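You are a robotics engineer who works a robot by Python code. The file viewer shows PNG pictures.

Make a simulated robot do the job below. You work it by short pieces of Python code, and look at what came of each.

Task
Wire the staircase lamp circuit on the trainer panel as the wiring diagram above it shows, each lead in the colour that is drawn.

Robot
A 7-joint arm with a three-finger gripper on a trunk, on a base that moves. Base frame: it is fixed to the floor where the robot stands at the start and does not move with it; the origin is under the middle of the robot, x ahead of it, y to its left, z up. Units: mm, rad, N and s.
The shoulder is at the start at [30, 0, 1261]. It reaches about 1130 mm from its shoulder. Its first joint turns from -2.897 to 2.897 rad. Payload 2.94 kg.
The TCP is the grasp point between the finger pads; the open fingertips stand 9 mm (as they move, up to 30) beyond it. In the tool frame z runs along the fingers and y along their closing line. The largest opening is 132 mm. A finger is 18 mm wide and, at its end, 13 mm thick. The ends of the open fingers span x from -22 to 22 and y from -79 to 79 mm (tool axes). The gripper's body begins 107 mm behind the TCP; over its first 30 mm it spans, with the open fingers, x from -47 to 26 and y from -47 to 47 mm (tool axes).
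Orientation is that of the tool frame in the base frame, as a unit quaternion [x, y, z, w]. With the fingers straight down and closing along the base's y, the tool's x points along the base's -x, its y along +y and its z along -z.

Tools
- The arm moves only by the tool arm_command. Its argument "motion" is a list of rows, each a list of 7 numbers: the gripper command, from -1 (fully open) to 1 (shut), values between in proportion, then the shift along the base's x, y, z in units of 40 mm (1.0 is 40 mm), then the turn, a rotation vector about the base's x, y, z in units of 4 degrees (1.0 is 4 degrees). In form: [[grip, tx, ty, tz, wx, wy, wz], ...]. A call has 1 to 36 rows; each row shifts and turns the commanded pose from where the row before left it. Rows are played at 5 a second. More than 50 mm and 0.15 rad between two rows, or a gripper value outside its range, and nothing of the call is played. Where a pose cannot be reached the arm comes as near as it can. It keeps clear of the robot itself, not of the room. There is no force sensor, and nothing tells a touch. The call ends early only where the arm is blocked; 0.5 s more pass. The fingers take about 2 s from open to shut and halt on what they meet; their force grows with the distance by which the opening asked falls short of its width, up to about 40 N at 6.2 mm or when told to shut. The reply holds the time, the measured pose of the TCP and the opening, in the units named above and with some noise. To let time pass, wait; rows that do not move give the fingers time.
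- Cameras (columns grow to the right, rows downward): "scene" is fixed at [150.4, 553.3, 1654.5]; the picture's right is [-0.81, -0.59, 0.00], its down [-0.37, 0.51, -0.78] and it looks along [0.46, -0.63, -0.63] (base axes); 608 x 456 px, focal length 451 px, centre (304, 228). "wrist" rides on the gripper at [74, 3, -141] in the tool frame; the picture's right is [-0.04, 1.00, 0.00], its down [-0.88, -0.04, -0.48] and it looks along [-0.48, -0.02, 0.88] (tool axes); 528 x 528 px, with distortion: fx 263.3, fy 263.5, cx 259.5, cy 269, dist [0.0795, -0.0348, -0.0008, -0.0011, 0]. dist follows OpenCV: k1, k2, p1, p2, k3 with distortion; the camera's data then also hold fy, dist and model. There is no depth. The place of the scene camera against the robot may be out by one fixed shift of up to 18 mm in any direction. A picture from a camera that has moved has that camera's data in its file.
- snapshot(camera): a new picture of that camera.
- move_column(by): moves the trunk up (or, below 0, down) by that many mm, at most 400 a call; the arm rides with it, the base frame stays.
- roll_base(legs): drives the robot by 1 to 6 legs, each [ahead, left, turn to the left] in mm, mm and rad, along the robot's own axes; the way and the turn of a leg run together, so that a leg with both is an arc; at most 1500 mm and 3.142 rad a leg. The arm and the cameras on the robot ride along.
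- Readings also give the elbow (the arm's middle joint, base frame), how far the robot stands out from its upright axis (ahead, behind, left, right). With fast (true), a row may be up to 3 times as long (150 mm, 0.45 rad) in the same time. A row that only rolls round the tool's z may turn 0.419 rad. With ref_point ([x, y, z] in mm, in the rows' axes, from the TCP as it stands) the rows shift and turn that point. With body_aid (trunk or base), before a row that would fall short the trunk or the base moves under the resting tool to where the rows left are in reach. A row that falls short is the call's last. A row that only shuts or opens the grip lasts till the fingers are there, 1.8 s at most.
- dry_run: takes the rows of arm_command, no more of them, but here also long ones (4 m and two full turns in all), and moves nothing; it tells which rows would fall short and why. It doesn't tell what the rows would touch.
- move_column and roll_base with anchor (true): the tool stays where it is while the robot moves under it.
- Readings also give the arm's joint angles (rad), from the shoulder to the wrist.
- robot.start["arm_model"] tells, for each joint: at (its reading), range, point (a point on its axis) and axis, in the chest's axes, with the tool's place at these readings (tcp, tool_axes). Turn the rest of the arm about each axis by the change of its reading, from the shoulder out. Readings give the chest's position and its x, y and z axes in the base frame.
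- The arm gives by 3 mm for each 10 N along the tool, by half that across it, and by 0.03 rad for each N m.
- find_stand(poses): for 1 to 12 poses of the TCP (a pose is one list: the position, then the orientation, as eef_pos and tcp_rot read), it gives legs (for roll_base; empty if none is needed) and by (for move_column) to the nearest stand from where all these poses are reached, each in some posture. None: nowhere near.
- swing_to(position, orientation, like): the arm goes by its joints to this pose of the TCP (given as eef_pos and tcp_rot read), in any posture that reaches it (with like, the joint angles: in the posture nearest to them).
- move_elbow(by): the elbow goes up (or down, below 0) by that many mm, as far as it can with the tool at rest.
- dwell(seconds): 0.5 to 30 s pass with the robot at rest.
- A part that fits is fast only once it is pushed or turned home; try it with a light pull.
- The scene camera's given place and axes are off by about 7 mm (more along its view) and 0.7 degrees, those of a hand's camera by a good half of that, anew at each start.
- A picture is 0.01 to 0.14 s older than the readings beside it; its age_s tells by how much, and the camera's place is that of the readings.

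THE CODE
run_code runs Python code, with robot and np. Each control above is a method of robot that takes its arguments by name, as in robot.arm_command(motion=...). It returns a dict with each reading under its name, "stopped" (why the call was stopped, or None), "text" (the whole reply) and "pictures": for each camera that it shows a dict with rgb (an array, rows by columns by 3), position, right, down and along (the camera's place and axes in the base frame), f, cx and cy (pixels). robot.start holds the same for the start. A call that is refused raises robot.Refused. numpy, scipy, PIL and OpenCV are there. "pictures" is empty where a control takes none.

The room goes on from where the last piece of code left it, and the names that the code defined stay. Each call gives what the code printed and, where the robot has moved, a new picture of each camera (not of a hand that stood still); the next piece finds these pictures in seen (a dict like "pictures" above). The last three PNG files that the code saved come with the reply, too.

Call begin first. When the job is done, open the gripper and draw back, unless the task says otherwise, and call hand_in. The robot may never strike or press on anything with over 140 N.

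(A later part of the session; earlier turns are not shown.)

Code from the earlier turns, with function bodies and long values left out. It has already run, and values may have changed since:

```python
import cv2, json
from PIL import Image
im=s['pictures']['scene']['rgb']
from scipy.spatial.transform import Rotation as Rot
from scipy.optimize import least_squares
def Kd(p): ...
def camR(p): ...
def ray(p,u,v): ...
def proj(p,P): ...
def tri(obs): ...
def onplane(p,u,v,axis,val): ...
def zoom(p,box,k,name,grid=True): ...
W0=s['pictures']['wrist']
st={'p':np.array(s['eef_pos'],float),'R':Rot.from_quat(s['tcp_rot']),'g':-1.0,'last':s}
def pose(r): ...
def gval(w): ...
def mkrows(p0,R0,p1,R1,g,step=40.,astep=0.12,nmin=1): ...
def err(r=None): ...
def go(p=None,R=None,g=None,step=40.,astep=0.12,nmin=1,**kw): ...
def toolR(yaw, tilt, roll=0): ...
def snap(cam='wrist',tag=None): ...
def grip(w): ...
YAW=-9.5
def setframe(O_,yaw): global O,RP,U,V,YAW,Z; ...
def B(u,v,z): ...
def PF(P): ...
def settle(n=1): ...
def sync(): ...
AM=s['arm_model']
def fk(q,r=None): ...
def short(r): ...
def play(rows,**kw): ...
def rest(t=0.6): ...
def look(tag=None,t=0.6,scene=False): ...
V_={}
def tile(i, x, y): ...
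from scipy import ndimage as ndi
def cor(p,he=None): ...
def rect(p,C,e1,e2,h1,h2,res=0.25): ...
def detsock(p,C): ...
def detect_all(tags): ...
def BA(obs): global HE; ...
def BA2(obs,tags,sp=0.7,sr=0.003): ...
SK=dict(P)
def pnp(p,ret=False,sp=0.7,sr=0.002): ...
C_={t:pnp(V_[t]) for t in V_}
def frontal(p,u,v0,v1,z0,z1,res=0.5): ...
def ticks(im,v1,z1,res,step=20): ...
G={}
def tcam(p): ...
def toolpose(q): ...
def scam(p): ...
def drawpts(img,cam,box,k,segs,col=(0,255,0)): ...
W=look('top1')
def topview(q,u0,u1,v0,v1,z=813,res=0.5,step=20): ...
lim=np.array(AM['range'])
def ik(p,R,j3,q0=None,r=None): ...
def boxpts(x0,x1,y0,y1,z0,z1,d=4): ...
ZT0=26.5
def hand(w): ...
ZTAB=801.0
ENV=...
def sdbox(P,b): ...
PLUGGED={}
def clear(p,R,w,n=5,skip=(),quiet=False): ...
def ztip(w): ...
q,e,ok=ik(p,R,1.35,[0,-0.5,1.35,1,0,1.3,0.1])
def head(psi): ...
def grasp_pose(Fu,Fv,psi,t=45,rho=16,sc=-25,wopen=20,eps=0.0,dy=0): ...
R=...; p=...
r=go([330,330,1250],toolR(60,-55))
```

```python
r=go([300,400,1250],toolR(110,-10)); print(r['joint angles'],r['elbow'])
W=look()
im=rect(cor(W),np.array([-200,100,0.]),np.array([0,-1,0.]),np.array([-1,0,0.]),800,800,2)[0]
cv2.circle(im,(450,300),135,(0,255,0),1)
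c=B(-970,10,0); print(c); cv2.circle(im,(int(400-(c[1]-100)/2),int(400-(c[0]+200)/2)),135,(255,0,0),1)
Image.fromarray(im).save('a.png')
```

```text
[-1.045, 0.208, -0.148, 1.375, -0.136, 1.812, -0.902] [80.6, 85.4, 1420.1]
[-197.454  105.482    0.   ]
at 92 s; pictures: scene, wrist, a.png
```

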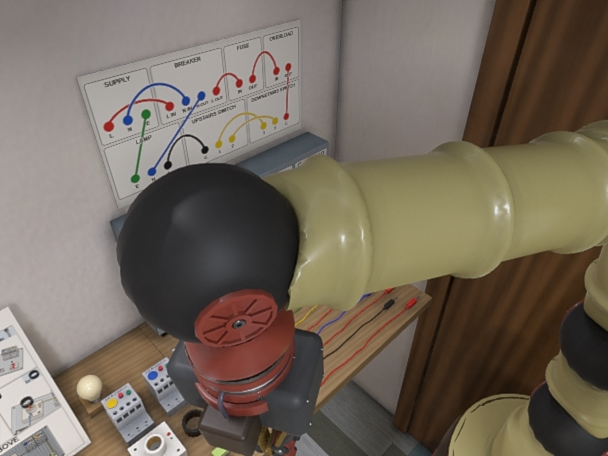

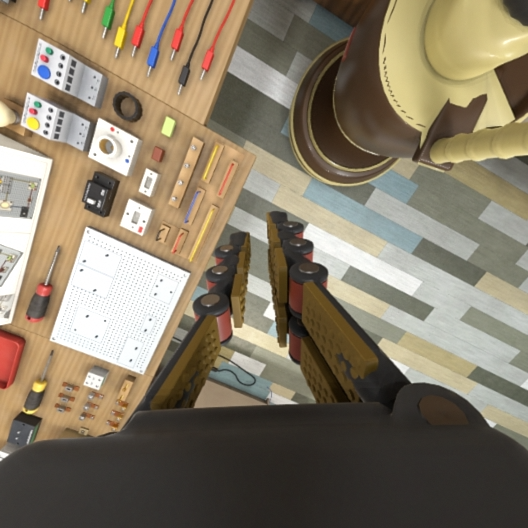

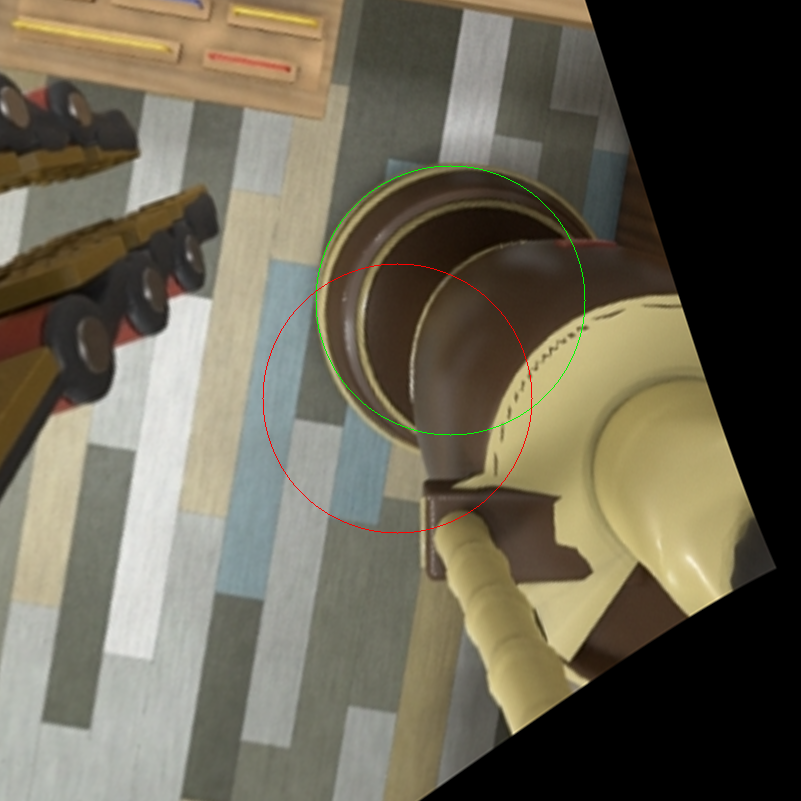

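```python
r=go([500,100,1150],toolR(YAW,5)); print(r['joint angles'],r['elbow'])
r=robot.roll_base(legs=[[-185,100,0]]); st['last']=r; print(r['text']); rest(); sync()
r=go(B(-120,0,930),toolR(YAW,45)); print(r['text'],err())
W=look('b1'); q,n=pnp(W,True,sp=3,sr=0.005); print(n,q['position']-cor(W)['position'],np.degrees(Rot.from_matrix(camR(q)@camR(cor(W)).T).as_rotvec()))
```

```text
[-0.222, 0.003, -0.009, 1.712, -0.035, 1.353, 0.396] [70.8, 8.1, 1437.6]
clock: 98.0
eef_pos: [314.4, 200.5, 1150.3]
tcp_rot: [0.083, 0.996, -0.006, 0.043]
grip_width: 12.3
joint angles: [-0.225, 0.003, -0.009, 1.714, -0.038, 1.351, 0.398]
elbow: [-115.7, 111.4, 1434.2]
trunk travel left (down, up): [-51.0, 489.0]
robot x, y, heading: [-185.7, 103.4, -0.001]
stands out: [539.0, 292.0, 277.0, 272.0]
chest position: [-183.1, 102.7, 986.3]
chest axes: [[1.0, 0.0011, -0.0026], [-0.0011, 1.0, -0.0017], [0.0026, 0.0017, 1.0]]
clock: 102.2
eef_pos: [640.3, -39.9, 929.9]
tcp_rot: [0.074, 0.921, -0.031, 0.381]
grip_width: 12.3
joint angles: [0.183, 0.414, 0.253, 1.56, 0.106, 0.126, -0.12]
elbow: [101.1, 52.3, 1340.1]
joints allow a turn about the tool's z of: [3.142, -2.793]
trunk travel left (down, up): [-51.0, 489.0]
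robot x, y, heading: [-185.4, 103.3, -0.001]
stands out: [864.0, 292.0, 274.0, 272.0]
chest position: [-180.4, 100.9, 986.8]
chest axes: [[1.0, 0.001, -0.0054], [-0.001, 1.0, -0.0001], [0.0054, 0.0001, 1.0]] (array([ 0.65 ,  2.463, -0.1  ]), array([-0.033,  0.055,  0.138]))
11 [ 0.625  0.799 -0.435] [-0.063 -0.071 -0.025]
at 103 s; pictures: scene, wrist
```

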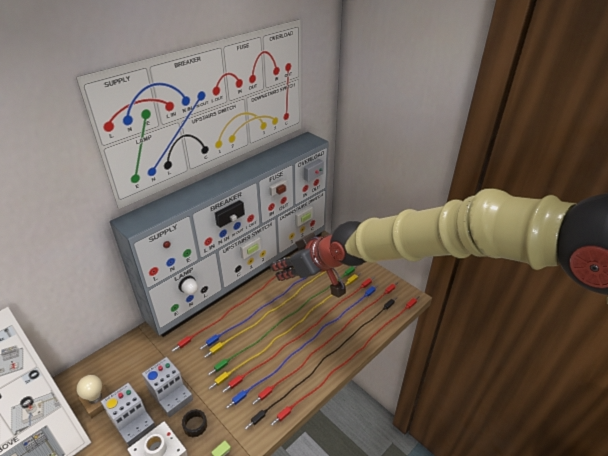

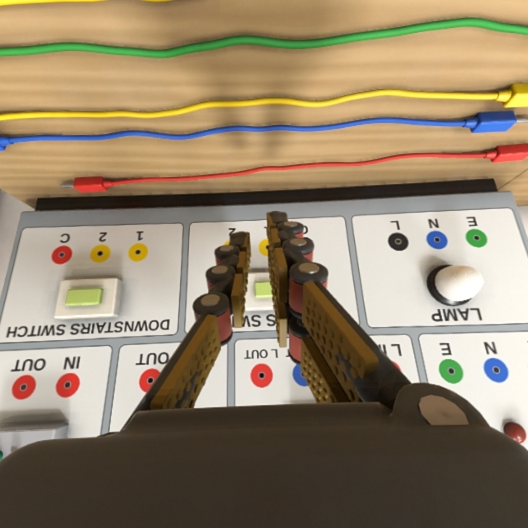

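```python
r=go(B(-120,0,930),toolR(YAW,20))
r=robot.move_column(by=-45,anchor=True); st['last']=r; print(r['joint angles'],r['trunk travel left (down, up)'],err())
# touch test on the bare strip between the first red and the first blue lead, in the grasp orientation
pT,RT,dep=grasp_pose(-57,-186,-90,40,15,wopen=12); print(dep,PF(pT)); clear(pT,RT,12,6)
r=go(pT+Z*60-U*20,RT); print(r['joint angles'],err())
r=go(pT+Z*10,RT,step=20); W=look('t0'); print(r['joint angles'],err())
q,n=pnp(W,True); P,R=toolpose(q); print(n,PF(P)-PF(st['p']),np.degrees((R*st['R'].inv()).as_rotvec()))
```

```text
[0.182, 0.621, 0.059, 1.201, 0.007, 0.904, -0.024] [-6.0, 534.0] (array([1.05 , 1.063, 0.5  ]), array([-0.119,  0.027,  0.122]))
6.859151383248475 [ -64.529 -150.861  832.715]
clear: [(0.0, 'Atip', 'table'), (1.6, 'Ttip', 'table'), (9.7, 'A', 'table'), (9.8, 'T', 'table'), (16.1, 'Btip', 'table'), (25.9, 'B', 'table')]
[0.152, 0.86, 0.112, 0.902, -0.785, 1.155, 1.972] (array([-0.461,  1.981,  1.185]), array([-0.109,  0.312, -0.107]))
[0.15, 0.969, 0.11, 0.819, -0.794, 1.14, 1.988] (array([ 1.104,  2.127, -0.815]), array([-0.295,  0.352, -0.057]))
0 [ 2.863  1.288 -0.902] [-0.171  0.289  0.006]
at 111 s; pictures: scene, wrist
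```

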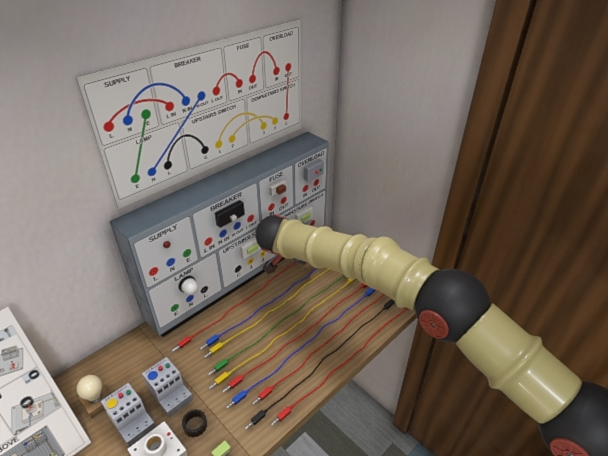

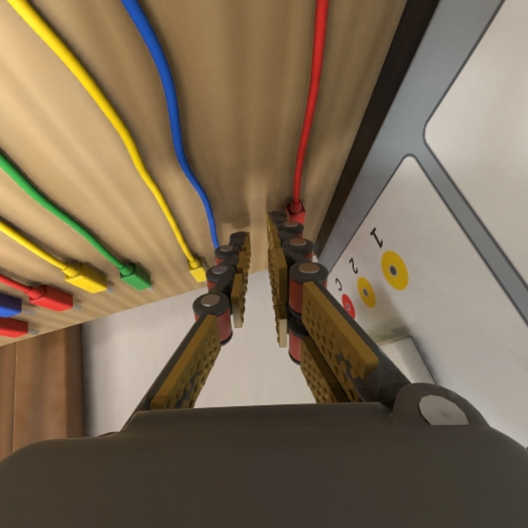

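```python
def detsock(p,C,minpts=46,dbg=False):
    c=(C-p['position'])@camR(p)
    if c[2]<50 or abs(c[0]/c[2])>1.05 or abs(c[1]/c[2])>1.05: return None
    uv=proj(p,C)[0]
    if not(12<uv[0]<516 and 12<uv[1]<400): return None
    im,A,Bb=rect(p,C,-V,-Z,24,24,0.25)
    f=im.astype(float).min(2)
    rr=np.hypot(A,Bb); bg=np.percentile(f[(rr>13)&(rr<19)],70); fg=np.percentile(f[(rr>4.5)&(rr<8)],40)
    if bg<70 or fg>0.6*bg: return None
    m=ndi.binary_fill_holes(f<(bg+fg)/2); m=ndi.binary_opening(m,np.ones((9,9))); lab,_=ndi.label(m); cx=cy=0
    if lab[96,96]:
        mm=lab==lab[96,96]
        if mm.sum()/16<450: cx,cy=A[mm].mean(),Bb[mm].mean()
    for it in range(2):
        pts=[]
        for th in np.linspace(0,2*np.pi,48,endpoint=False):
            rs=np.arange(6,15,0.05); val=ndi.map_coordinates(f,[(cy+rs*np.sin(th)+24)*4,(cx+rs*np.cos(th)+24)*4],order=1)
            k=np.nonzero(val>(bg+fg)/2)[0]
            if len(k) and k[0]>0: pts.append((cx+rs[k[0]]*np.cos(th),cy+rs[k[0]]*np.sin(th)))
        if len(pts)<20: return None
        pts=np.array(pts); sol=least_squares(lambda x:np.hypot(*(pts-x[:2]).T)-x[2],[cx,cy,10.4],loss='cauchy',f_scale=0.2); cx,cy,rad=sol.x
    res=np.hypot(*(pts-sol.x[:2]).T)-rad
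    if dbg: print(len(pts),np.std(res),rad,cx,cy)
    if (np.abs(res)<0.7).sum()<minpts or not 9.5<rad<11.5: return None
    return proj(p,C-V*cx-Z*cy)[0],rad
for k in('D1','D2','DC'): print(detsock(cor(W),SK[k],dbg=True),proj(cor(W),SK[k]))
def flow(W0,W1,depthfun,box):
    # camera translation between two pictures from tracked points on the table plane / panel
    g0=cv2.cvtColor(W0['rgb'],cv2.COLOR_RGB2GRAY);g1=cv2.cvtColor(W1['rgb'],cv2.COLOR_RGB2GRAY)
    p0=np.array(box,np.float32).reshape(-1,1,2)
    p1,ok,_=cv2.calcOpticalFlowPyrLK(g0,g1,p0,None,winSize=(25,25),maxLevel=2)
    return p1[:,0]
q0=cor(W); feats=[(395,270),(366,293),(376,238),(415,150),(85,275),(134,275),(50,297)]
P3=np.array([onplane(q0,u,v,2,810) if i>3 else (lambda o,r:o+r*(-PF(o)[0])/(r@U))(*ray(q0,u,v)) for i,(u,v) in enumerate(feats)])
Wp=W;cur=np.array(feats,float)
def stepz(dz):
    global Wp,cur
    go(st['p']+Z*dz); W1=look(); cur=flow(Wp,W1,None,cur); Wp=W1
    sol=least_squares(lambda x:(proj(q0,P3-RP@x)-cur).ravel(),np.zeros(3))
    print(round(st['p'][2]-pT[2],1),'cam moved',sol.x,'res',round(np.std(sol.fun),2),'read',round(W1['r']['eef_pos'][2]-pT[2],1),round(toolpose(cor(W1))[0][2]-pT[2],1))
for i in range(5): stepz(-1.5)
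```

```text
48 0.04282148958930013 10.355992830623986 0.20848111755676746 -0.08281498224868085
(array([393.307, 270.028]), np.float64(10.355992830623986)) [[393.416 269.733]]
48 0.16600912591993483 10.610940957999137 -0.07314322775515877 -0.398271631934085
(array([365.796, 292.553]), np.float64(10.610940957999137)) [[365.485 292.017]]
34 0.1572338293315365 10.211462281775857 -0.5681620310911718 0.019426770055805967
None [[347.703 306.305]]
8.5 cam moved [-1.083  0.655 -1.244] res 0.84 read 7.3 8.6
7.0 cam moved [-1.646 -0.246 -2.019] res 0.14 read 8.8 7.2
5.5 cam moved [-1.565 -0.382 -3.392] res 0.43 read 5.6 6.8
4.0 cam moved [-1.523 -0.4   -5.254] res 0.2 read 4.8 4.9
2.5 cam moved [-1.488 -0.559 -6.286] res 0.56 read 2.0 4.4
at 117 s; pictures: scene, wrist
```

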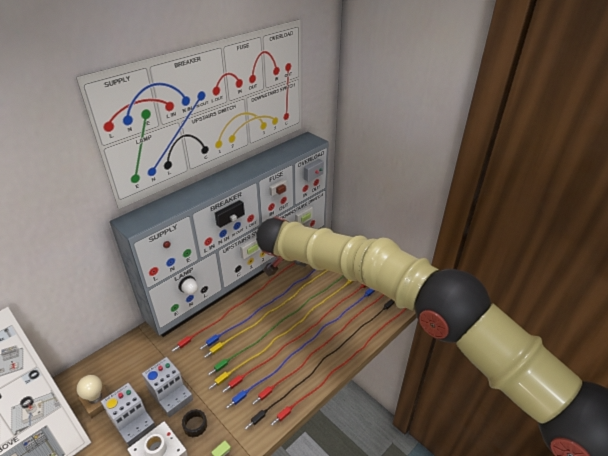

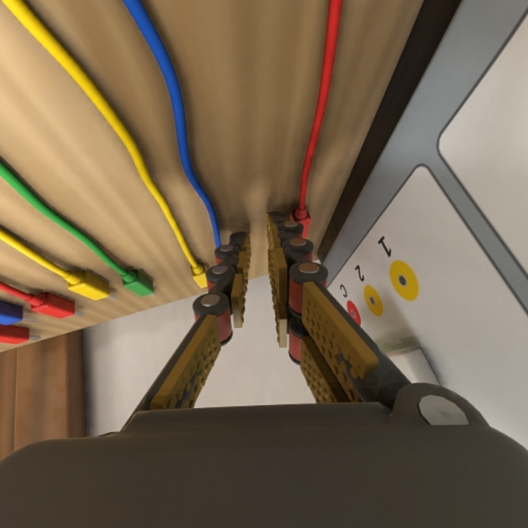

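```python
q0=pnp(W); print('start pose',PF(toolpose(q0)[0])-PF(pT))
for i in range(6):
    stepz(-1.0); q,n=pnp(Wp,True); P,R=toolpose(q); print('   ',n,PF(P)-PF(pT),np.degrees((R*RT.inv()).as_rotvec()),Wp['r']['grip_width'])
zoom(Wp,(190,180,330,300),8,'a.png')
```

```text
start pose [2.799 1.74  8.898]
1.5 cam moved [-1.706 -0.92  -7.66 ] res 0.66 read 2.2 1.5
    2 [0.604 2.002 1.368] [ 0.089  0.298 -0.11 ] 12.3
0.5 cam moved [-1.662 -1.007 -8.633] res 0.49 read 0.2 2.0
    2 [0.83  1.612 0.294] [ 0.176  0.287 -0.058] 12.3
-0.5 cam moved [-1.621 -1.059 -9.517] res 0.38 read -0.2 -0.7
    2 [ 1.255  0.919 -0.734] [ 0.041  0.219 -0.105] 11.9
-1.5 cam moved [-1.202 -0.912 -9.523] res 0.29 read -0.2 1.2
    2 [ 1.319  1.6   -0.619] [ 0.048  0.263 -0.113] 11.4
-2.5 cam moved [-1.198 -0.992 -9.636] res 0.71 read -0.2 1.1
    2 [ 1.326  1.588 -0.673] [ 0.     0.185 -0.082] 11.4
-3.5 cam moved [-1.107 -1.088 -9.7  ] res 0.73 read -0.3 1.1
    2 [ 1.387  1.559 -0.738] [-0.031  0.111 -0.079] 11.4
at 123 s; pictures: scene, wrist, a.png
```

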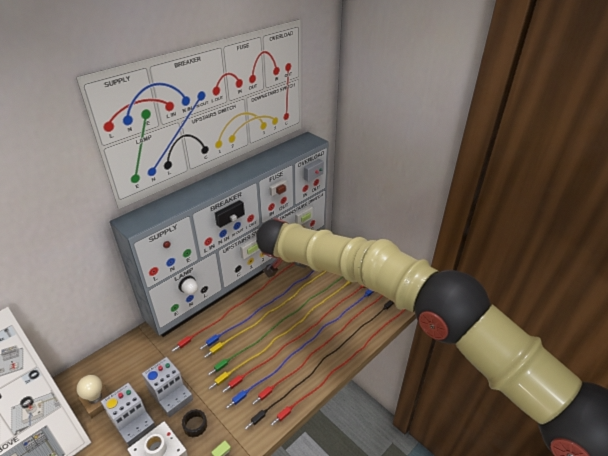

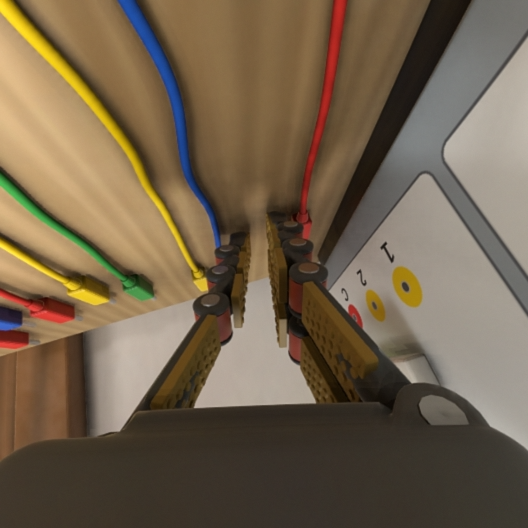

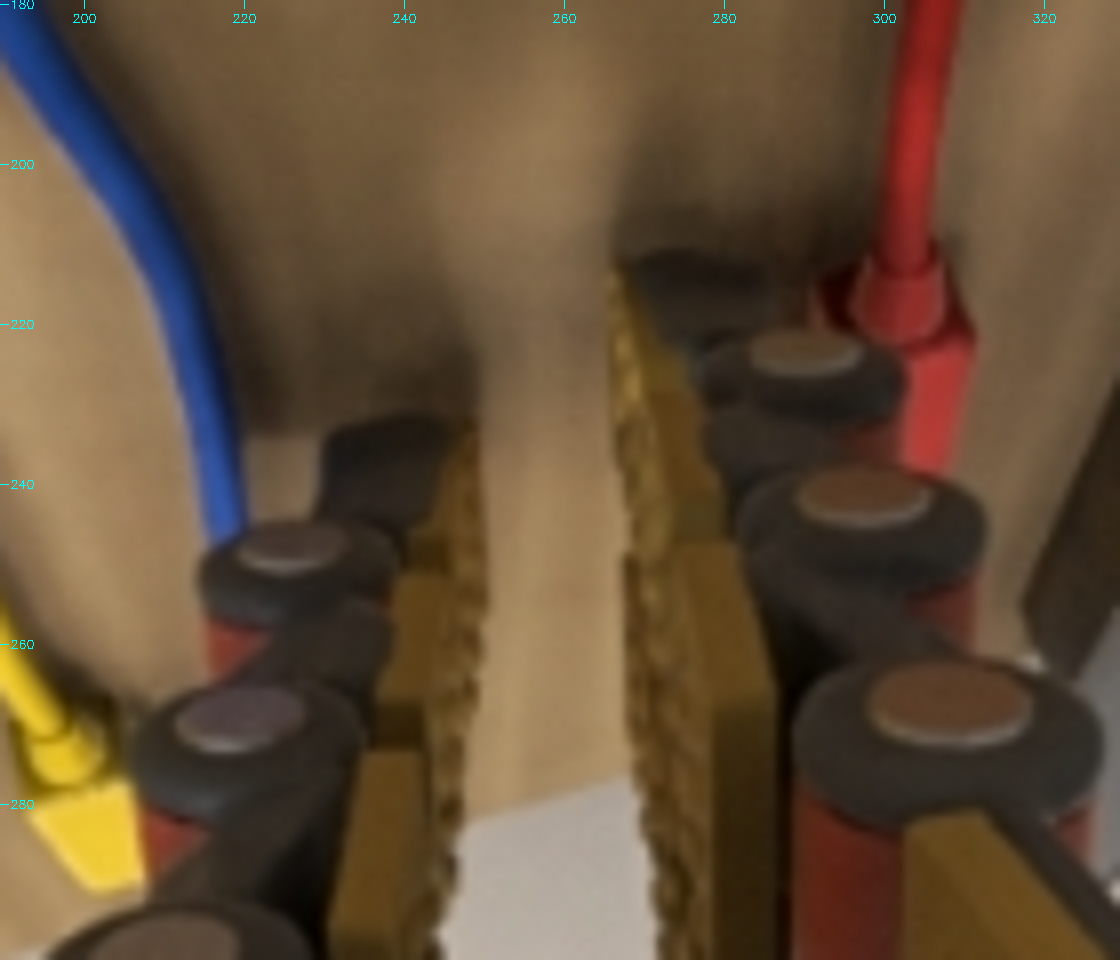

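```python
go(st['p']+Z*25-U*10)
from scipy.spatial import ConvexHull
PD={'L':30.,'W':12.,'H':12.,'r':1.0,'pin':18.}
_s=np.array([[np.cos(a)*np.cos(b),np.sin(a)*np.cos(b),np.sin(b)] for a in np.linspace(0,2*np.pi,12,endpoint=False) for b in np.linspace(-np.pi/2,np.pi/2,7)])
_th=np.linspace(0,2*np.pi,16,endpoint=False)
def ring(x,r): return np.c_[np.full(16,x),r*np.cos(_th),r*np.sin(_th)]
def plugparts(D=None):
    D=D or PD;r=D['r']
    c=np.array([[x,y*(D['W']/2-r),z*(D['H']/2-r)] for x in(-r,-D['L']+r) for y in(-1,1) for z in(-1,1)])
    return {'body':(c[:,None]+r*_s).reshape(-1,3),'rel':np.vstack([ring(-D['L'],4.2),ring(-D['L']-8,2.9)]),'pin':np.vstack([ring(0,2),ring(D['pin']-2.5,2),ring(D['pin']-1,1.4),ring(D['pin'],0.3)])}
def hull2(uv): return uv[ConvexHull(uv).vertices]
def sdpoly(poly,X):
    e=np.roll(poly,-1,0)-poly; n=np.c_[e[:,1],-e[:,0]]; n/=np.linalg.norm(n,axis=1)[:,None]+1e-12
    return (X@n.T-(poly*n).sum(1)).max(1)
def cscore(rgb,col):
    a=rgb.astype(float);R,Gc,Bc=a[...,0],a[...,1],a[...,2];t=R+Gc+Bc+20
    lo,hi,v={'red':(0.16,0.30,(R-Gc)/t),'blue':(-0.08,0.18,(Bc-R)/t),'green':(-0.04,0.18,(Gc-R)/t),'yellow':(0.17,0.32,(Gc-Bc)/t),'black':(-120,-75,-R)}[col]
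    return np.clip((v-lo)/(hi-lo),0,1)
def sil_terms(q,F,R,col,margin=4,mask=None,D=None):
    pp=plugparts(D);hb=hull2(proj(q,F+R.apply(pp['body'])))
    x0,y0=np.maximum(hb.min(0)-margin-2,0).astype(int);x1,y1=np.minimum(hb.max(0)+margin+3,q['rgb'].shape[1::-1]).astype(int)
    Y,X=np.mgrid[y0:y1,x0:x1];XY=np.c_[X.ravel(),Y.ravel()].astype(float)
    sb=sdpoly(hb,XY);ok=np.abs(sb)<margin
    hr=hull2(proj(q,F+R.apply(np.vstack([pp['rel'],ring(-50,5)]))));ok&=~((sdpoly(hr,XY)<1.5)&(sb>-2))
    hp=hull2(proj(q,F+R.apply(pp['pin'])));ok&=~((sdpoly(hp,XY)<1.0))|(sb<-2)
    if mask is not None: ok&=mask[Y.ravel(),X.ravel()]
    return XY[ok],cscore(q['rgb'],col)[Y.ravel(),X.ravel()][ok]
def sil_res(q,F,R,XY,sc,D=None,sig=0.45):
    hb=hull2(proj(q,F+R.apply(plugparts(D)['body']))); return 1/(1+np.exp(np.clip(sdpoly(hb,XY)/sig,-30,30)))-sc
def Rplug(psi,pitch=0,roll=0): return Rot.from_euler('ZYX',[YAW+psi,-pitch,roll],degrees=True)
def fit_table(qs,col,Fu,Fv,psi,freez=False,masks=None):
    x=np.array([Fu,Fv,psi,0.,0.,0.]);nf=6 if freez else 3
    def mk(y):
        z=x.copy();z[:nf]=y; return B(z[0],z[1],ZTAB+6+z[3]),Rplug(z[2],z[4],z[5])
    for mg,sg in((7,1.5),(5,0.8),(3,0.45),(3,0.45)):
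        T=[sil_terms(q,*mk(x[:nf]),col,mg,None if masks is None else masks[i]) for i,q in enumerate(qs)]
        sol=least_squares(lambda y:np.concatenate([sil_res(q,*mk(y),*t,sig=sg) for q,t in zip(qs,T)]+[y[3:]*np.array([.1,.03,.03])[:nf-3]]),x[:nf],loss='soft_l1',f_scale=0.3,diff_step=None,x_scale=1.0); x[:nf]=sol.x
    return x[:nf],*mk(x[:nf]),np.sqrt(np.mean(sol.fun**2))
def overlay(q,F,R,k=8,half=45,extra=(),ctr=None,plain=False):
    pp=plugparts();c=(proj(q,F+R.apply([-8,0,0]))[0] if ctr is None else np.array(ctr)).round().astype(int)
    H,Wd=q['rgb'].shape[:2]; c=np.clip(c,half,[Wd-half,H-half])
    box=np.array([c[0]-half,c[1]-half,c[0]+half,c[1]+half]);a=zoom(q,box,k,'/tmp/z.png');a0=a.copy()
    def T(P): return np.round((proj(q,P)-box[:2]+.5)*k*8).astype(np.int32)
    for n in pp: cv2.polylines(a,[np.round((hull2(proj(q,F+R.apply(pp[n])))-box[:2]+.5)*k*8).astype(np.int32)],True,(0,255,255),1,cv2.LINE_AA,3)
    L=PD['L'];w=PD['W']/2-.3;h=PD['H']/2-.3
    cv2.polylines(a,[T(F+R.apply([[-.3,w,h],[-.3,-w,h],[-L+.3,-w,h],[-L+.3,w,h]]))],True,(255,255,255),1,cv2.LINE_AA,3)
    for P in extra: cv2.polylines(a,[T(P)],True,(255,0,255),1,cv2.LINE_AA,3)
    return np.hstack([a0,a]) if plain else a
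C_['top1']=pnp(V_['top1'])
qs=[C_[t] for t in('c2','c6','c1','top1')]
x,F,R,e=fit_table(qs,'yellow',-109,221,90,True); print(x,e)
T=[sil_terms(q,F,R,'yellow',3) for q in qs]
def f(y):
    D=dict(PD,L=y[6],W=y[7],H=y[8],r=y[9]);return np.concatenate([sil_res(q,B(*y[:3]),Rplug(*y[3:6]),*t,D=D) for q,t in zip(qs,T)])
sol=least_squares(f,[*PF(F),90,0,0,30,12,12,1]);print(sol.x,np.std(sol.fun))
Image.fromarray(np.vstack([np.hstack([overlay(q,F,R,7) for q in qs[:2]]),np.hstack([overlay(q,F,R,7) for q in qs[2:]])])).save('a.png')
```

```text
[-106.136  220.145   82.802   -4.183   -9.916  -49.225] 0.23379440021905645
[-108.31   220.704  805.511   87.685   -3.966   -3.987   30.374   12.214   11.298    2.812] 0.1824037398694806
at 124 s; pictures: scene, wrist, z.png, a.png
```

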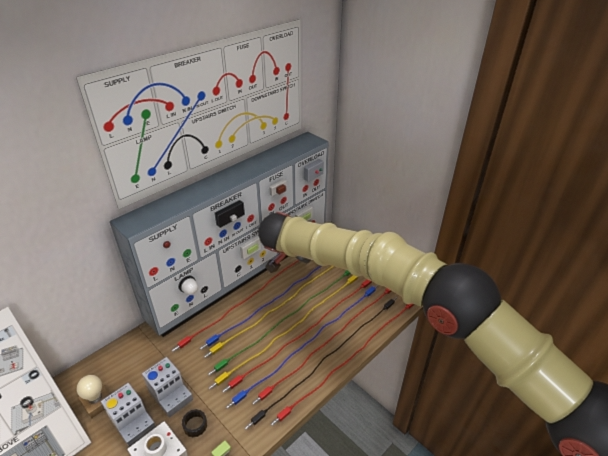

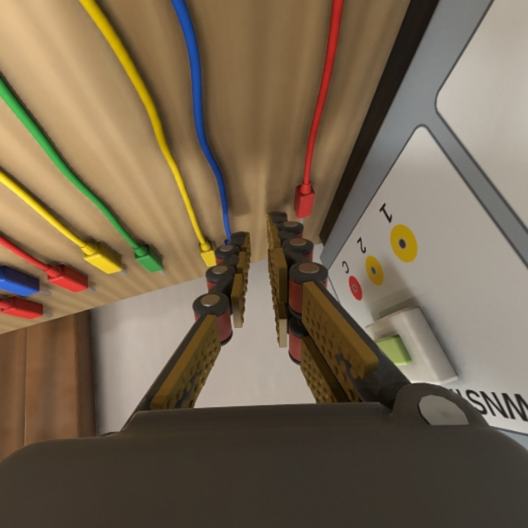

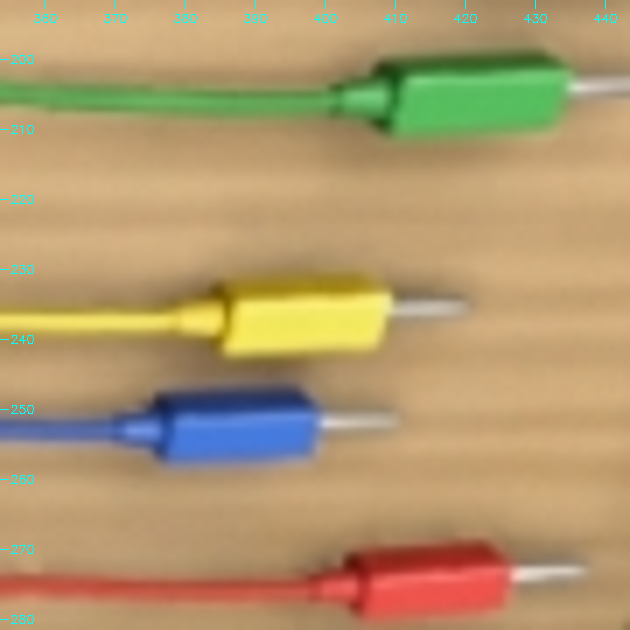

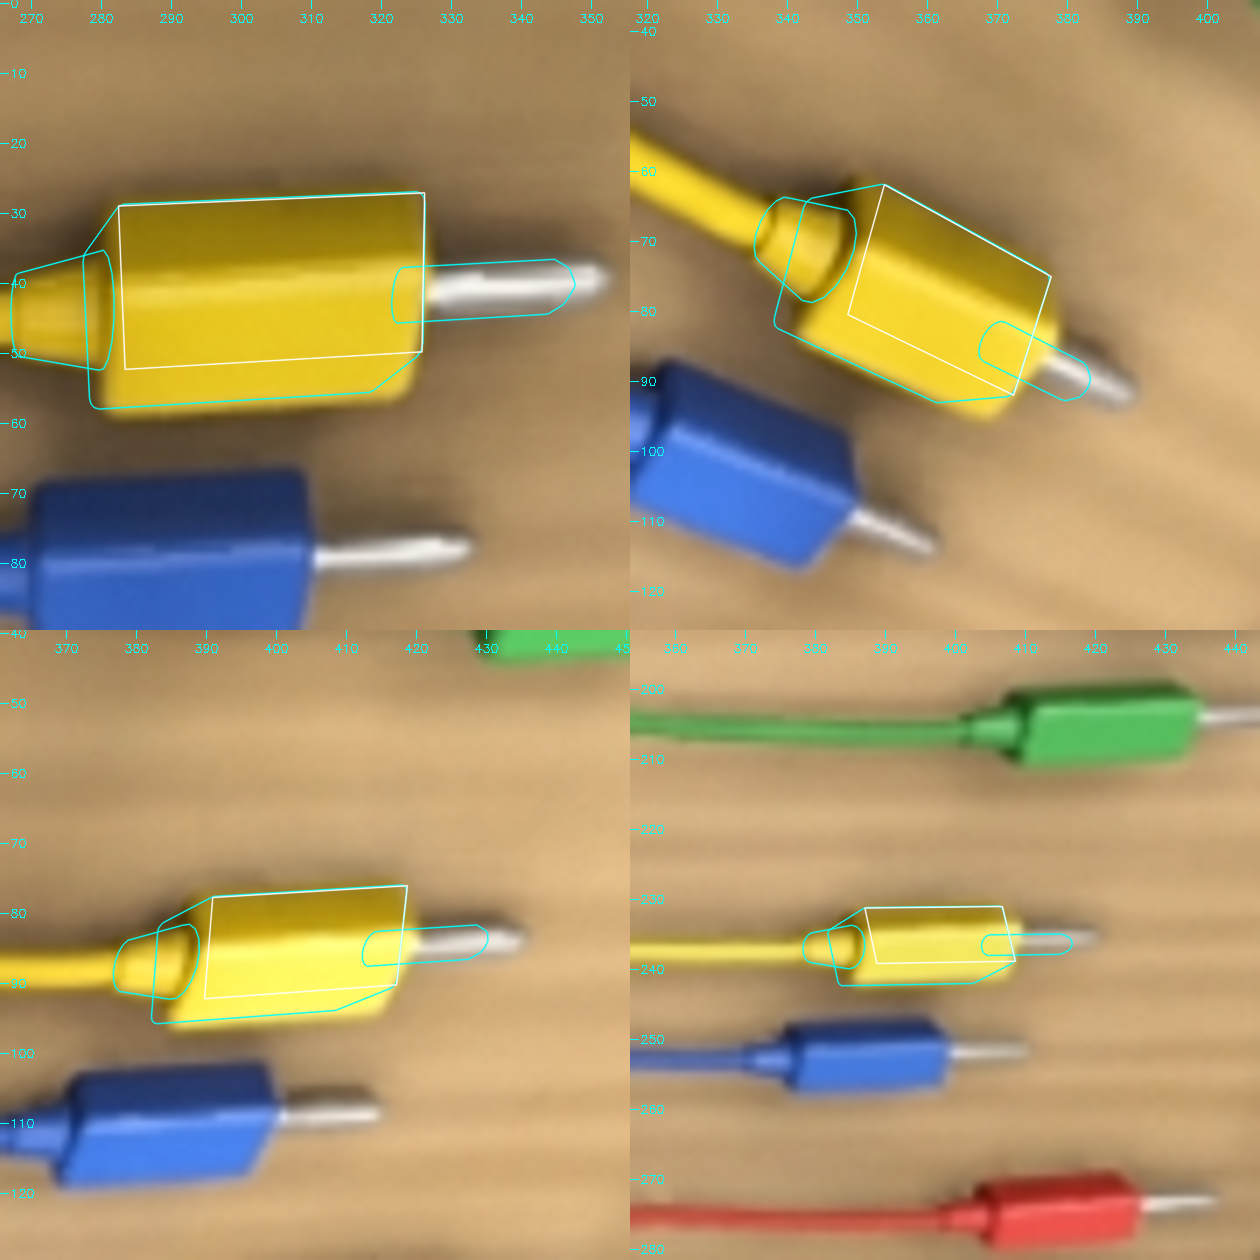

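```python
def zoom(p,box,k,name=None,grid=True):
    im=p['rgb'] if isinstance(p,dict) else p
    x0,y0,x1,y1=[int(b) for b in box]
    a=np.array(Image.fromarray(im[y0:y1,x0:x1]).resize(((x1-x0)*k,(y1-y0)*k),Image.BICUBIC))
    if grid:
        stp=20 if (x1-x0)>120 else 10
        for x in range((x0+stp-1)//stp*stp,x1,stp):
            X=int((x-x0+.5)*k); cv2.line(a,(X,0),(X,8),(0,255,255),1); cv2.putText(a,str(x),(X-12,22),0,0.4,(0,255,255),1)
        for y in range((y0+stp-1)//stp*stp,y1,stp):
            Y=int((y-y0+.5)*k); cv2.line(a,(0,Y),(8,Y),(0,255,255),1); cv2.putText(a,str(y),(10,Y+4),0,0.4,(0,255,255),1)
    if name and not name.startswith('/tmp'): Image.fromarray(a).save(name)
    return a
def save(name,rows):
    rows=[np.hstack(r) if isinstance(r,list) else r for r in rows]; w=max(r.shape[1] for r in rows)
    Image.fromarray(np.vstack([np.pad(r,((0,0),(0,w-r.shape[1]),(0,0))) for r in rows])).save(name)
def chroma(rgb,col):
    a=rgb.astype(float);R,Gc,Bc=a[...,0],a[...,1],a[...,2]
    return {'red':R-Gc*1.25,'blue':Bc-R,'green':Gc-R,'yellow':Gc-Bc*1.3,'black':-R}[col]
def edge_pts(q,F,R,col,rng=3,D=None,mask=None,thr=4):
    pp=plugparts(D);hb=hull2(proj(q,F+R.apply(pp['body'])))
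    hr=hull2(proj(q,F+R.apply(np.vstack([pp['rel'],ring(-50,4)]))));hp=hull2(proj(q,F+R.apply(pp['pin'])))
    sc=chroma(q['rgb'],col);out=[]
    e=np.roll(hb,-1,0)-hb;Ls=np.linalg.norm(e,axis=1)
    for a,d,L in zip(hb,e,Ls):
        if L<3: continue
        n=np.array([d[1],-d[0]])/L
        for tt in np.arange(1.0,L-0.99,1.0):
            X=a+d*tt/L; Xo=(X+n*1.0)[None]
            if sdpoly(hr,Xo)[0]<1.5 or sdpoly(hp,Xo)[0]<1.0: continue
            if not(3<X[0]<sc.shape[1]-4 and 3<X[1]<sc.shape[0]-4): continue
            if mask is not None and not mask[int(round(Xo[0,1])),int(round(Xo[0,0]))]: continue
            s_=np.arange(-rng-1,rng+1.01,0.25);val=ndi.map_coordinates(sc,[X[1]+s_*n[1],X[0]+s_*n[0]],order=1,mode='nearest')
            g=val[:-8]-val[8:]; i=np.argmax(g)
            if g[i]<thr*2 or i in(0,len(g)-1): continue
            w=np.clip(g-0.6*g[i],0,None)*(np.abs(np.arange(len(g))-i)<7); out.append(X+n*(w@s_[4:-4])/w.sum())
    return np.array(out).reshape(-1,2)
def edge_res(q,F,R,E,D=None):
    return sdpoly(hull2(proj(q,F+R.apply(plugparts(D)['body']))),E) if len(E) else np.zeros(0)
def fit_table(qs,col,Fu,Fv,psi,free=False,masks=None,rngs=(6,4,2,2)):
    x=np.array([Fu,Fv,psi,0.,0.,0.]);nf=6 if free else 3
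    def mk(y):
        z=x.copy();z[:nf]=y; return B(z[0],z[1],ZAX+z[3]),Rplug(z[2],z[4],z[5])
    for rg in rngs:
        T=[edge_pts(q,*mk(x[:nf]),col,rg,mask=None if masks is None else masks[i]) for i,q in enumerate(qs)]
        x0=x[:nf].copy()
        sol=least_squares(lambda y:np.concatenate([edge_res(q,*mk(y),t) for q,t in zip(qs,T)]+[(y[:3]-x0[:3])*.05,y[3:]*np.array([.2,.05,.1])[:nf-3]]),x0,loss='soft_l1',f_scale=0.3); x[:nf]=sol.x
    return x[:nf],*mk(x[:nf]),(sum(len(t) for t in T),round(float(np.sqrt(np.mean(sol.fun**2))),2))
ZAX=807.
for col,i0,tags in (('yellow',(-109,221,90),('c2','c6','c1','top1')),('blue',(-86,214,90),('c2','c6','c1','top1')),('red',(-26,-186,-90),('c4','c5','c8','top1'))):
    qs=[C_[t] for t in tags]
    x,F,R,e=fit_table(qs,col,*i0); print(x,e)
    y=[*PF(F),x[2],30,12,12]
    for it in range(3):
        mkD=lambda y:dict(PD,L=y[4],W=y[5],H=y[6])
        T=[edge_pts(q,B(*y[:3]),Rplug(y[3]),col,2,mkD(y)) for q in qs]
        sol=least_squares(lambda y:np.concatenate([edge_res(q,B(*y[:3]),Rplug(y[3]),t,mkD(y)) for q,t in zip(qs,T)]),y,loss='soft_l1',f_scale=.3);y=sol.x
    print(y,np.std(sol.fun))
save('a.png',[[overlay(q,F,R,9,35) for q in qs[:2]],[overlay(q,F,R,9,35) for q in qs[2:]]])
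```

```text
[-108.428  220.41    89.811] (252, 0.61)
[-109.183  220.28   807.237   89.967   28.856   11.129   11.146] 0.243821393064014
[-83.804 214.019  88.818] (276, 0.74)
[-84.294 213.991 806.936  89.67   28.977  10.981  11.507] 0.1518332648040273
[ -23.449 -188.121  -84.973] (231, 0.66)
[ -23.943 -188.335  806.736  -87.419   28.78    11.097   11.178] 0.09722120486765252
at 124 s; pictures: a.png
```

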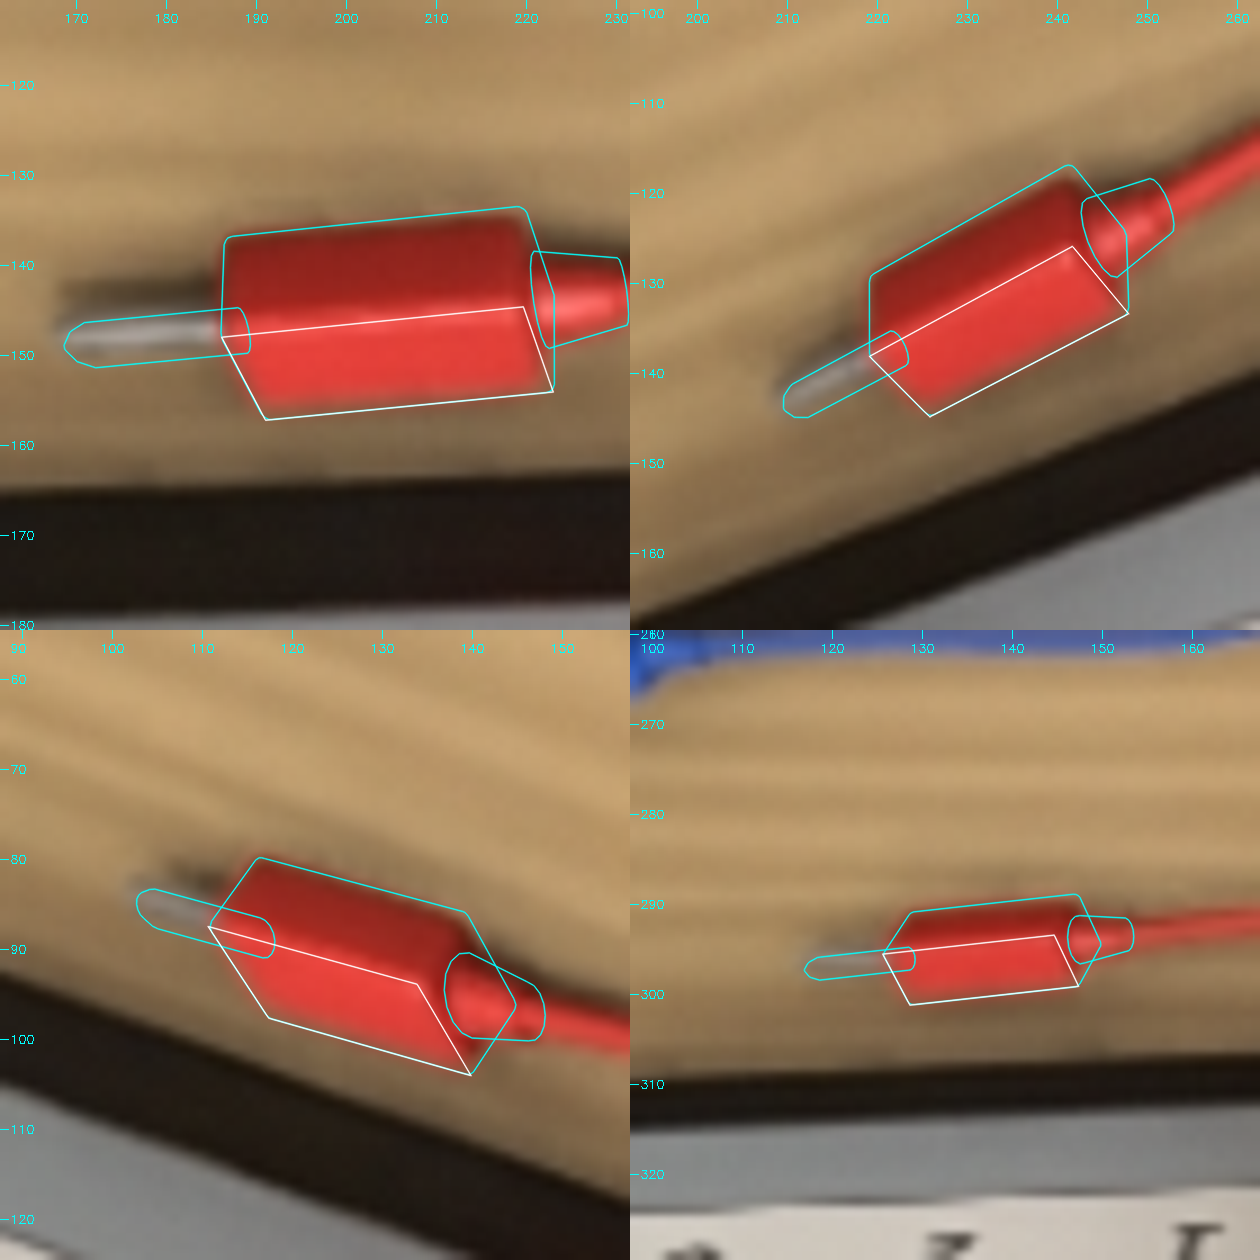

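```python
PD.update(L=28.9,W=11.1,H=11.2,pin=18.7)
T=tcam(G[12])
for n,(u,v),x in [('k1c',(290.5,223.5),23),('k1o',(303,226),22),('k2c',(297.5,241.5),23),('k2o',(312.5,244),22),('k3c',(308.5,267.5),23),('k3o',(327.5,272),22),('tipo',(286.5,216),22),('Tk1c',(226,247.5),10),('Tk1o',(214.3,251),9),('Ttipo',(229.7,238),9),('padA',(266.3,212),21.5),('padT',(249,231.7),8.5)]:
    print(n,onplane(T,u,v,0,x))
```

```text
k1c [23.    18.608 -3.439]
k1o [22.    25.203 -5.612]
k2c [ 23.     18.974 -29.31 ]
k2o [ 22.     25.746 -30.694]
k3c [ 23.     19.646 -55.152]
k3o [ 22.     26.364 -57.447]
tipo [22.    18.096 13.642]
Tk1c [ 10.    -18.554  -2.874]
Tk1o [  9.    -25.173  -4.93 ]
Ttipo [  9.    -18.036  14.342]
padA [21.5    6.114 25.701]
padT [ 8.5   -5.999 25.718]
at 124 s; pictures: none, as the robot has not moved
```

```python
import functools
@functools.lru_cache(None)
def hand(w):
    zt=ztip(w);h=w/2;parts={}
    for n,(x0,x1),sg in(('A',(4,22),1),('B',(-22,-4),1),('T',(-9,9),-1)):
        parts[n+'tip']=boxpts(x0,x1,sg*h,sg*(h+13),zt-24,zt,1.5)
        L=[boxpts(x0,x1,sg*h,sg*(h+15),zt-82,zt-24,3)]
        for zk in(29.5,55.5,81.5):
            for x in np.linspace(x0-1,x1+1,6): L.append(np.c_[np.full(16,x),sg*(h+12.3+7.5*np.cos(_th)),zt-zk+7.5*np.sin(_th)])
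        for a in np.linspace(0,1,12):
            y=(h+12)*(1-a)+35*a; z=(zt-81)*(1-a)-108*a; L.append(boxpts(x0,x1,sg*(y-11),sg*(y+8),z-3,z+3,6))
        parts[n]=np.vstack(L)
    parts['palm']=boxpts(-26,26,-47,47,-168,-105,5)
    parts['box']=boxpts(-55,-26,-24,24,-165,-122,6)
    parts['cam']=boxpts(55,102,-13,19,-178,-130,6)
    th=np.linspace(0,2*np.pi,32)
    parts['wrist']=np.vstack([np.c_[38*np.cos(th),38*np.sin(th),np.full(32,z)] for z in range(-240,-160,8)]+[np.c_[52*np.sin(a)*np.cos(th),52*np.sin(a)*np.sin(th),np.full(32,-268+52*np.cos(a))] for a in np.linspace(0,np.pi,12)])
    return parts
ZTAB=800.7
def grasp_pose(Fu,Fv,psi,t=40,rho=15,sc=-24,wopen=19,eps=0.0,dy=0):
    R=toolR(YAW+psi,t,rho); d=head(psi); lf=head(psi+90)
    c=np.radians(rho); hc=5.6*(np.cos(c)+abs(np.sin(c))-1)-0.3*(rho!=0)
    A0=B(Fu,Fv,ZAX+hc)+lf*(dy-hc*np.tan(c))
    up=np.cross(d,R.apply([0,1,0]))
    p=A0+d*sc-R.apply([9,0,ztip(11)])
    low=min(min((p+R.apply(hand(w)[k]))[:,2].min() for k in('Atip','Btip','Ttip')) for w in (wopen,11))
    sh=(ZTAB+eps-low)/up[2]
    return p+up*sh,R,5.6-sh
for t,rho,psi in((40,15,-87),(40,15,-83),(38,15,-83),(40,17,-84),(36,15,-84)):
    p,R,dep=grasp_pose(-24.5,-188.3,psi,t,rho); print(t,rho,round(dep,1),PF(p)); clear(p,R,19,8)
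x,F,R,e=fit_table([pnp(seen['wrist'])],'red',-23.9,-188.3,-87.4); print(x,e)
```

```text
40 15 6.2 [ -33.086 -154.662  832.431]
clear: [(0.0, 'Ttip', 'table'), (0.2, 'Atip', 'table'), (2.3, 'A', 'panel'), (5.6, 'B', 'panel'), (5.7, 'Btip', 'panel'), (6.3, 'Atip', 'panel'), (8.8, 'palm', 'panel'), (10.3, 'Atip', 'foot')]
40 15 6.2 [ -35.412 -155.343  832.431]
clear: [(0.0, 'Ttip', 'table'), (0.2, 'Atip', 'table'), (6.0, 'A', 'panel'), (6.7, 'Btip', 'panel'), (7.9, 'B', 'panel'), (7.9, 'Atip', 'panel'), (12.7, 'Atip', 'foot'), (14.3, 'A', 'foot')]
38 15 6.2 [ -35.387 -156.259  832.754]
clear: [(0.0, 'Ttip', 'table'), (0.6, 'Atip', 'table'), (6.2, 'A', 'panel'), (6.6, 'Btip', 'panel'), (7.8, 'B', 'panel'), (7.9, 'Atip', 'panel'), (12.8, 'Atip', 'foot'), (14.5, 'Btip', 'foot')]
40 17 5.6 [ -35.935 -155.273  832.905]
clear: [(0.0, 'Ttip', 'table'), (1.4, 'Atip', 'table'), (5.9, 'A', 'panel'), (7.0, 'Btip', 'panel'), (7.6, 'Atip', 'panel'), (8.7, 'B', 'panel'), (12.2, 'Atip', 'foot'), (14.7, 'A', 'foot')]
36 15 6.2 [ -34.813 -157.001  833.069]
clear: [(0.0, 'Ttip', 'table'), (0.9, 'Atip', 'table'), (5.5, 'A', 'panel'), (6.3, 'Btip', 'panel'), (7.2, 'B', 'panel'), (7.5, 'Atip', 'panel'), (12.3, 'B', 'swD'), (12.3, 'Atip', 'foot')]
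[ -23.945 -187.514  -87.074] (60, 0.23)
at 124 s; pictures: none, as the robot has not moved
```

```python
def fmask(w,grow=0.0):
    T=tcam(W0);m=np.zeros((528*4,528*4),np.uint8);zt=ztip(w)-0.5;h=w/2
    def add(P): cv2.fillConvexPoly(m,np.round((hull2(proj(T,P))+.5)*4).astype(np.int32),1)
    for (x0,x1),sg in(((4,22),1),((-22,-4),1),((-9,9),-1)):
        add(boxpts(x0,x1,sg*h,sg*(h+13),zt-80,zt,40))
        for zk in(29.5,55.5,81.5): add(np.vstack([np.c_[np.full(16,x),sg*(h+12.3+7.5*np.cos(_th)),zt-zk+7.5*np.sin(_th)] for x in(x0-1,x1+1)]))
        add(np.vstack([boxpts(x0,x1,sg*(h+1),sg*(h+20),zt-84,zt-78,40),boxpts(x0,x1,sg*24,sg*44,-108,-104,40)]))
    m=cv2.resize(m.astype(np.float32),(528,528),interpolation=cv2.INTER_AREA)>0.3; m[402:]=True
    return ~m
def upvec(R,psi): return np.cross(head(psi),R.apply([0,1,0]))
def tipsoutline(P,R,w):
    zt=ztip(w);return [P+R.apply([[x0,y,zt-20],[x0,y,zt],[x1,y,zt],[x1,y,zt-20]]) for (x0,x1),y in(((4,22),w/2),((-22,-4),w/2),((-9,9),-w/2))]
PK={}
def hover_check(n=1,show=True):
    W=look(); q,ns=pnp(W,True); P,R=toolpose(q)
    x,F,Rp,e=fit_table([q],PK['col'],*PK['x'],masks=[fmask(W['r']['grip_width'])],rngs=(4,3,2,2)); 
    psi=x[2]+PK.get('dpsi',0) if PK.get('gpsi') is None else PK['gpsi']
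    Fg=B(x[0],x[1],0)+head(x[2])*PK['kw'].get('sc',-24)-head(psi)*PK['kw'].get('sc',-24); Fg=PF(Fg)
    pg,Rg,dep=grasp_pose(Fg[0],Fg[1],psi,**PK['kw'])
    PK.update(q=q,fit=x,F=F,Rp=Rp,pg=pg,Rg=Rg,psi=psi,off=P-st['p'],Roff=R*st['R'].inv())
    d=pg-P; print('sockets',ns,'fit',x,e,'to go (fwd,left,up)',np.array([d@head(psi),d@Rg.apply([0,1,0]),d@upvec(Rg,psi)]),'rot',np.degrees((Rg*R.inv()).as_rotvec()),'off',PF(P)-PF(st['p']),'depth',round(dep,1))
    if show: save('a.png',[overlay(q,F,Rp,7,48,tipsoutline(pg,Rg,PK['kw'].get('wopen',19)),plain=True)])
def hover(col,x,gpsi=None,h=22,dpsi=0,via=True,**kw):
    PK.clear(); PK.update(col=col,x=x,gpsi=gpsi,kw=kw,dpsi=dpsi)
    psi=x[2]+dpsi if gpsi is None else gpsi
    Fg=PF(B(x[0],x[1],0)+(head(x[2])-head(psi))*kw.get('sc',-24))
    pg,Rg,dep=grasp_pose(Fg[0],Fg[1],psi,**kw); clear(pg,Rg,kw.get('wopen',19),6,skip=('table',))
    up=upvec(Rg,psi)
    if via: go(pg+up*60,Rg,gval(kw.get('wopen',19)))
    r=go(pg+up*h,Rg,gval(kw.get('wopen',19)),step=20); print(r['joint angles'],r['grip_width'])
    hover_check()
hover('red',(-23.9,-188.0,-87.3),gpsi=-83.5,t=40,rho=14,sc=-24,wopen=19,via=False)
```

```text
clear: [(3.1, 'A', 'panel'), (4.2, 'Btip', 'panel'), (4.8, 'B', 'panel'), (5.6, 'Atip', 'panel'), (10.3, 'Atip', 'foot'), (11.4, 'A', 'foot')]
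[0.166, 0.998, 0.084, 0.766, -0.764, 1.096, 1.836] 19.0
sockets 0 fit [ -22.862 -187.124  -87.133] (59, 0.1) to go (fwd,left,up) [  2.434  -1.128 -22.395] rot [-0.076 -0.1   -0.283] off [1.685 3.404 0.656] depth 6.0
at 127 s; pictures: scene, wrist, a.png
```

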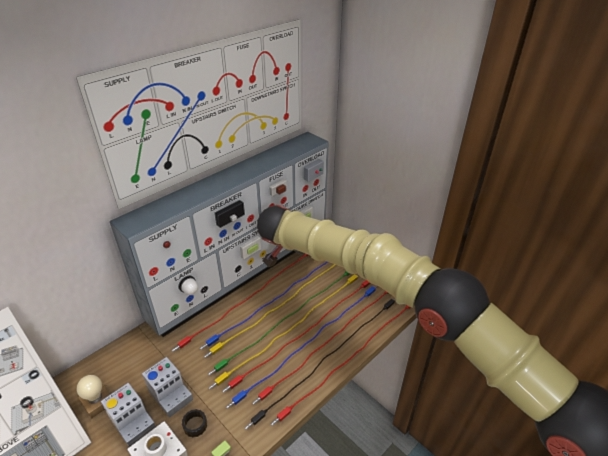

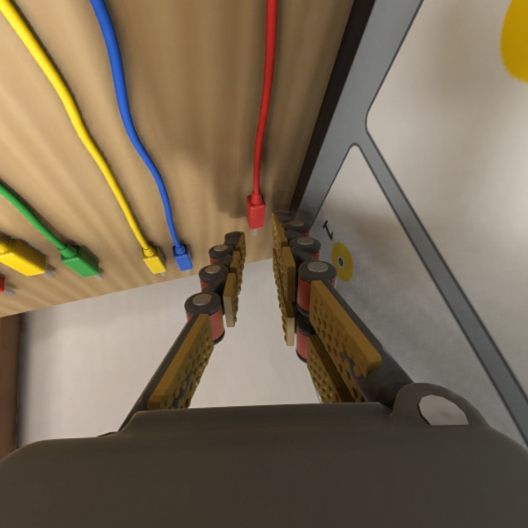

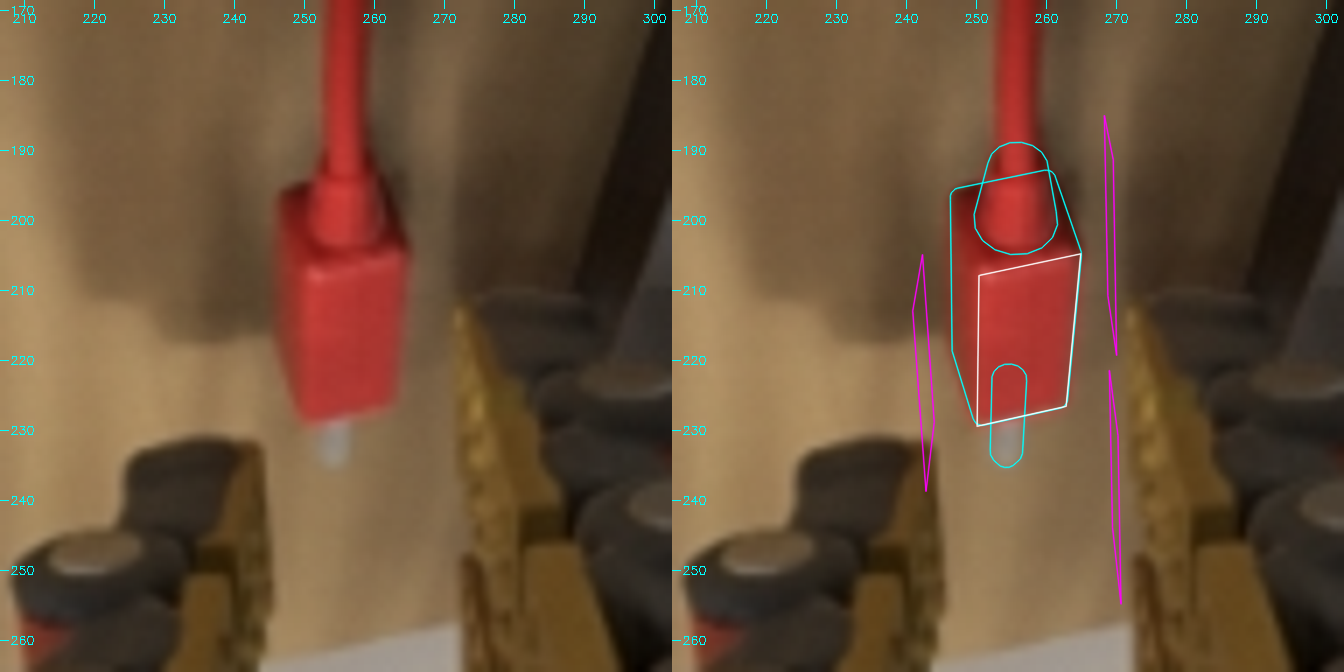

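```python
def down(h):
    up=upvec(PK['Rg'],PK['psi'])
    go(PK['pg']+up*h-PK['off'],PK['Roff'].inv()*PK['Rg'],step=8); PK['x']=PK['fit']; hover_check()
down(7); down(0)
```

```text
sockets 0 fit [ -22.583 -190.219  -87.075] (53, 0.2) to go (fwd,left,up) [ 3.312 -0.129 -7.813] rot [0.309 0.093 0.204] off [1.493 3.591 1.477] depth 6.0
sockets 0 fit [ -21.281 -191.243  -87.378] (51, 0.22) to go (fwd,left,up) [-0.684  0.093 -0.563] rot [-0.223 -0.119 -0.264] off [2.775 1.868 2.   ] depth 6.0
at 129 s; pictures: scene, wrist, a.png
```

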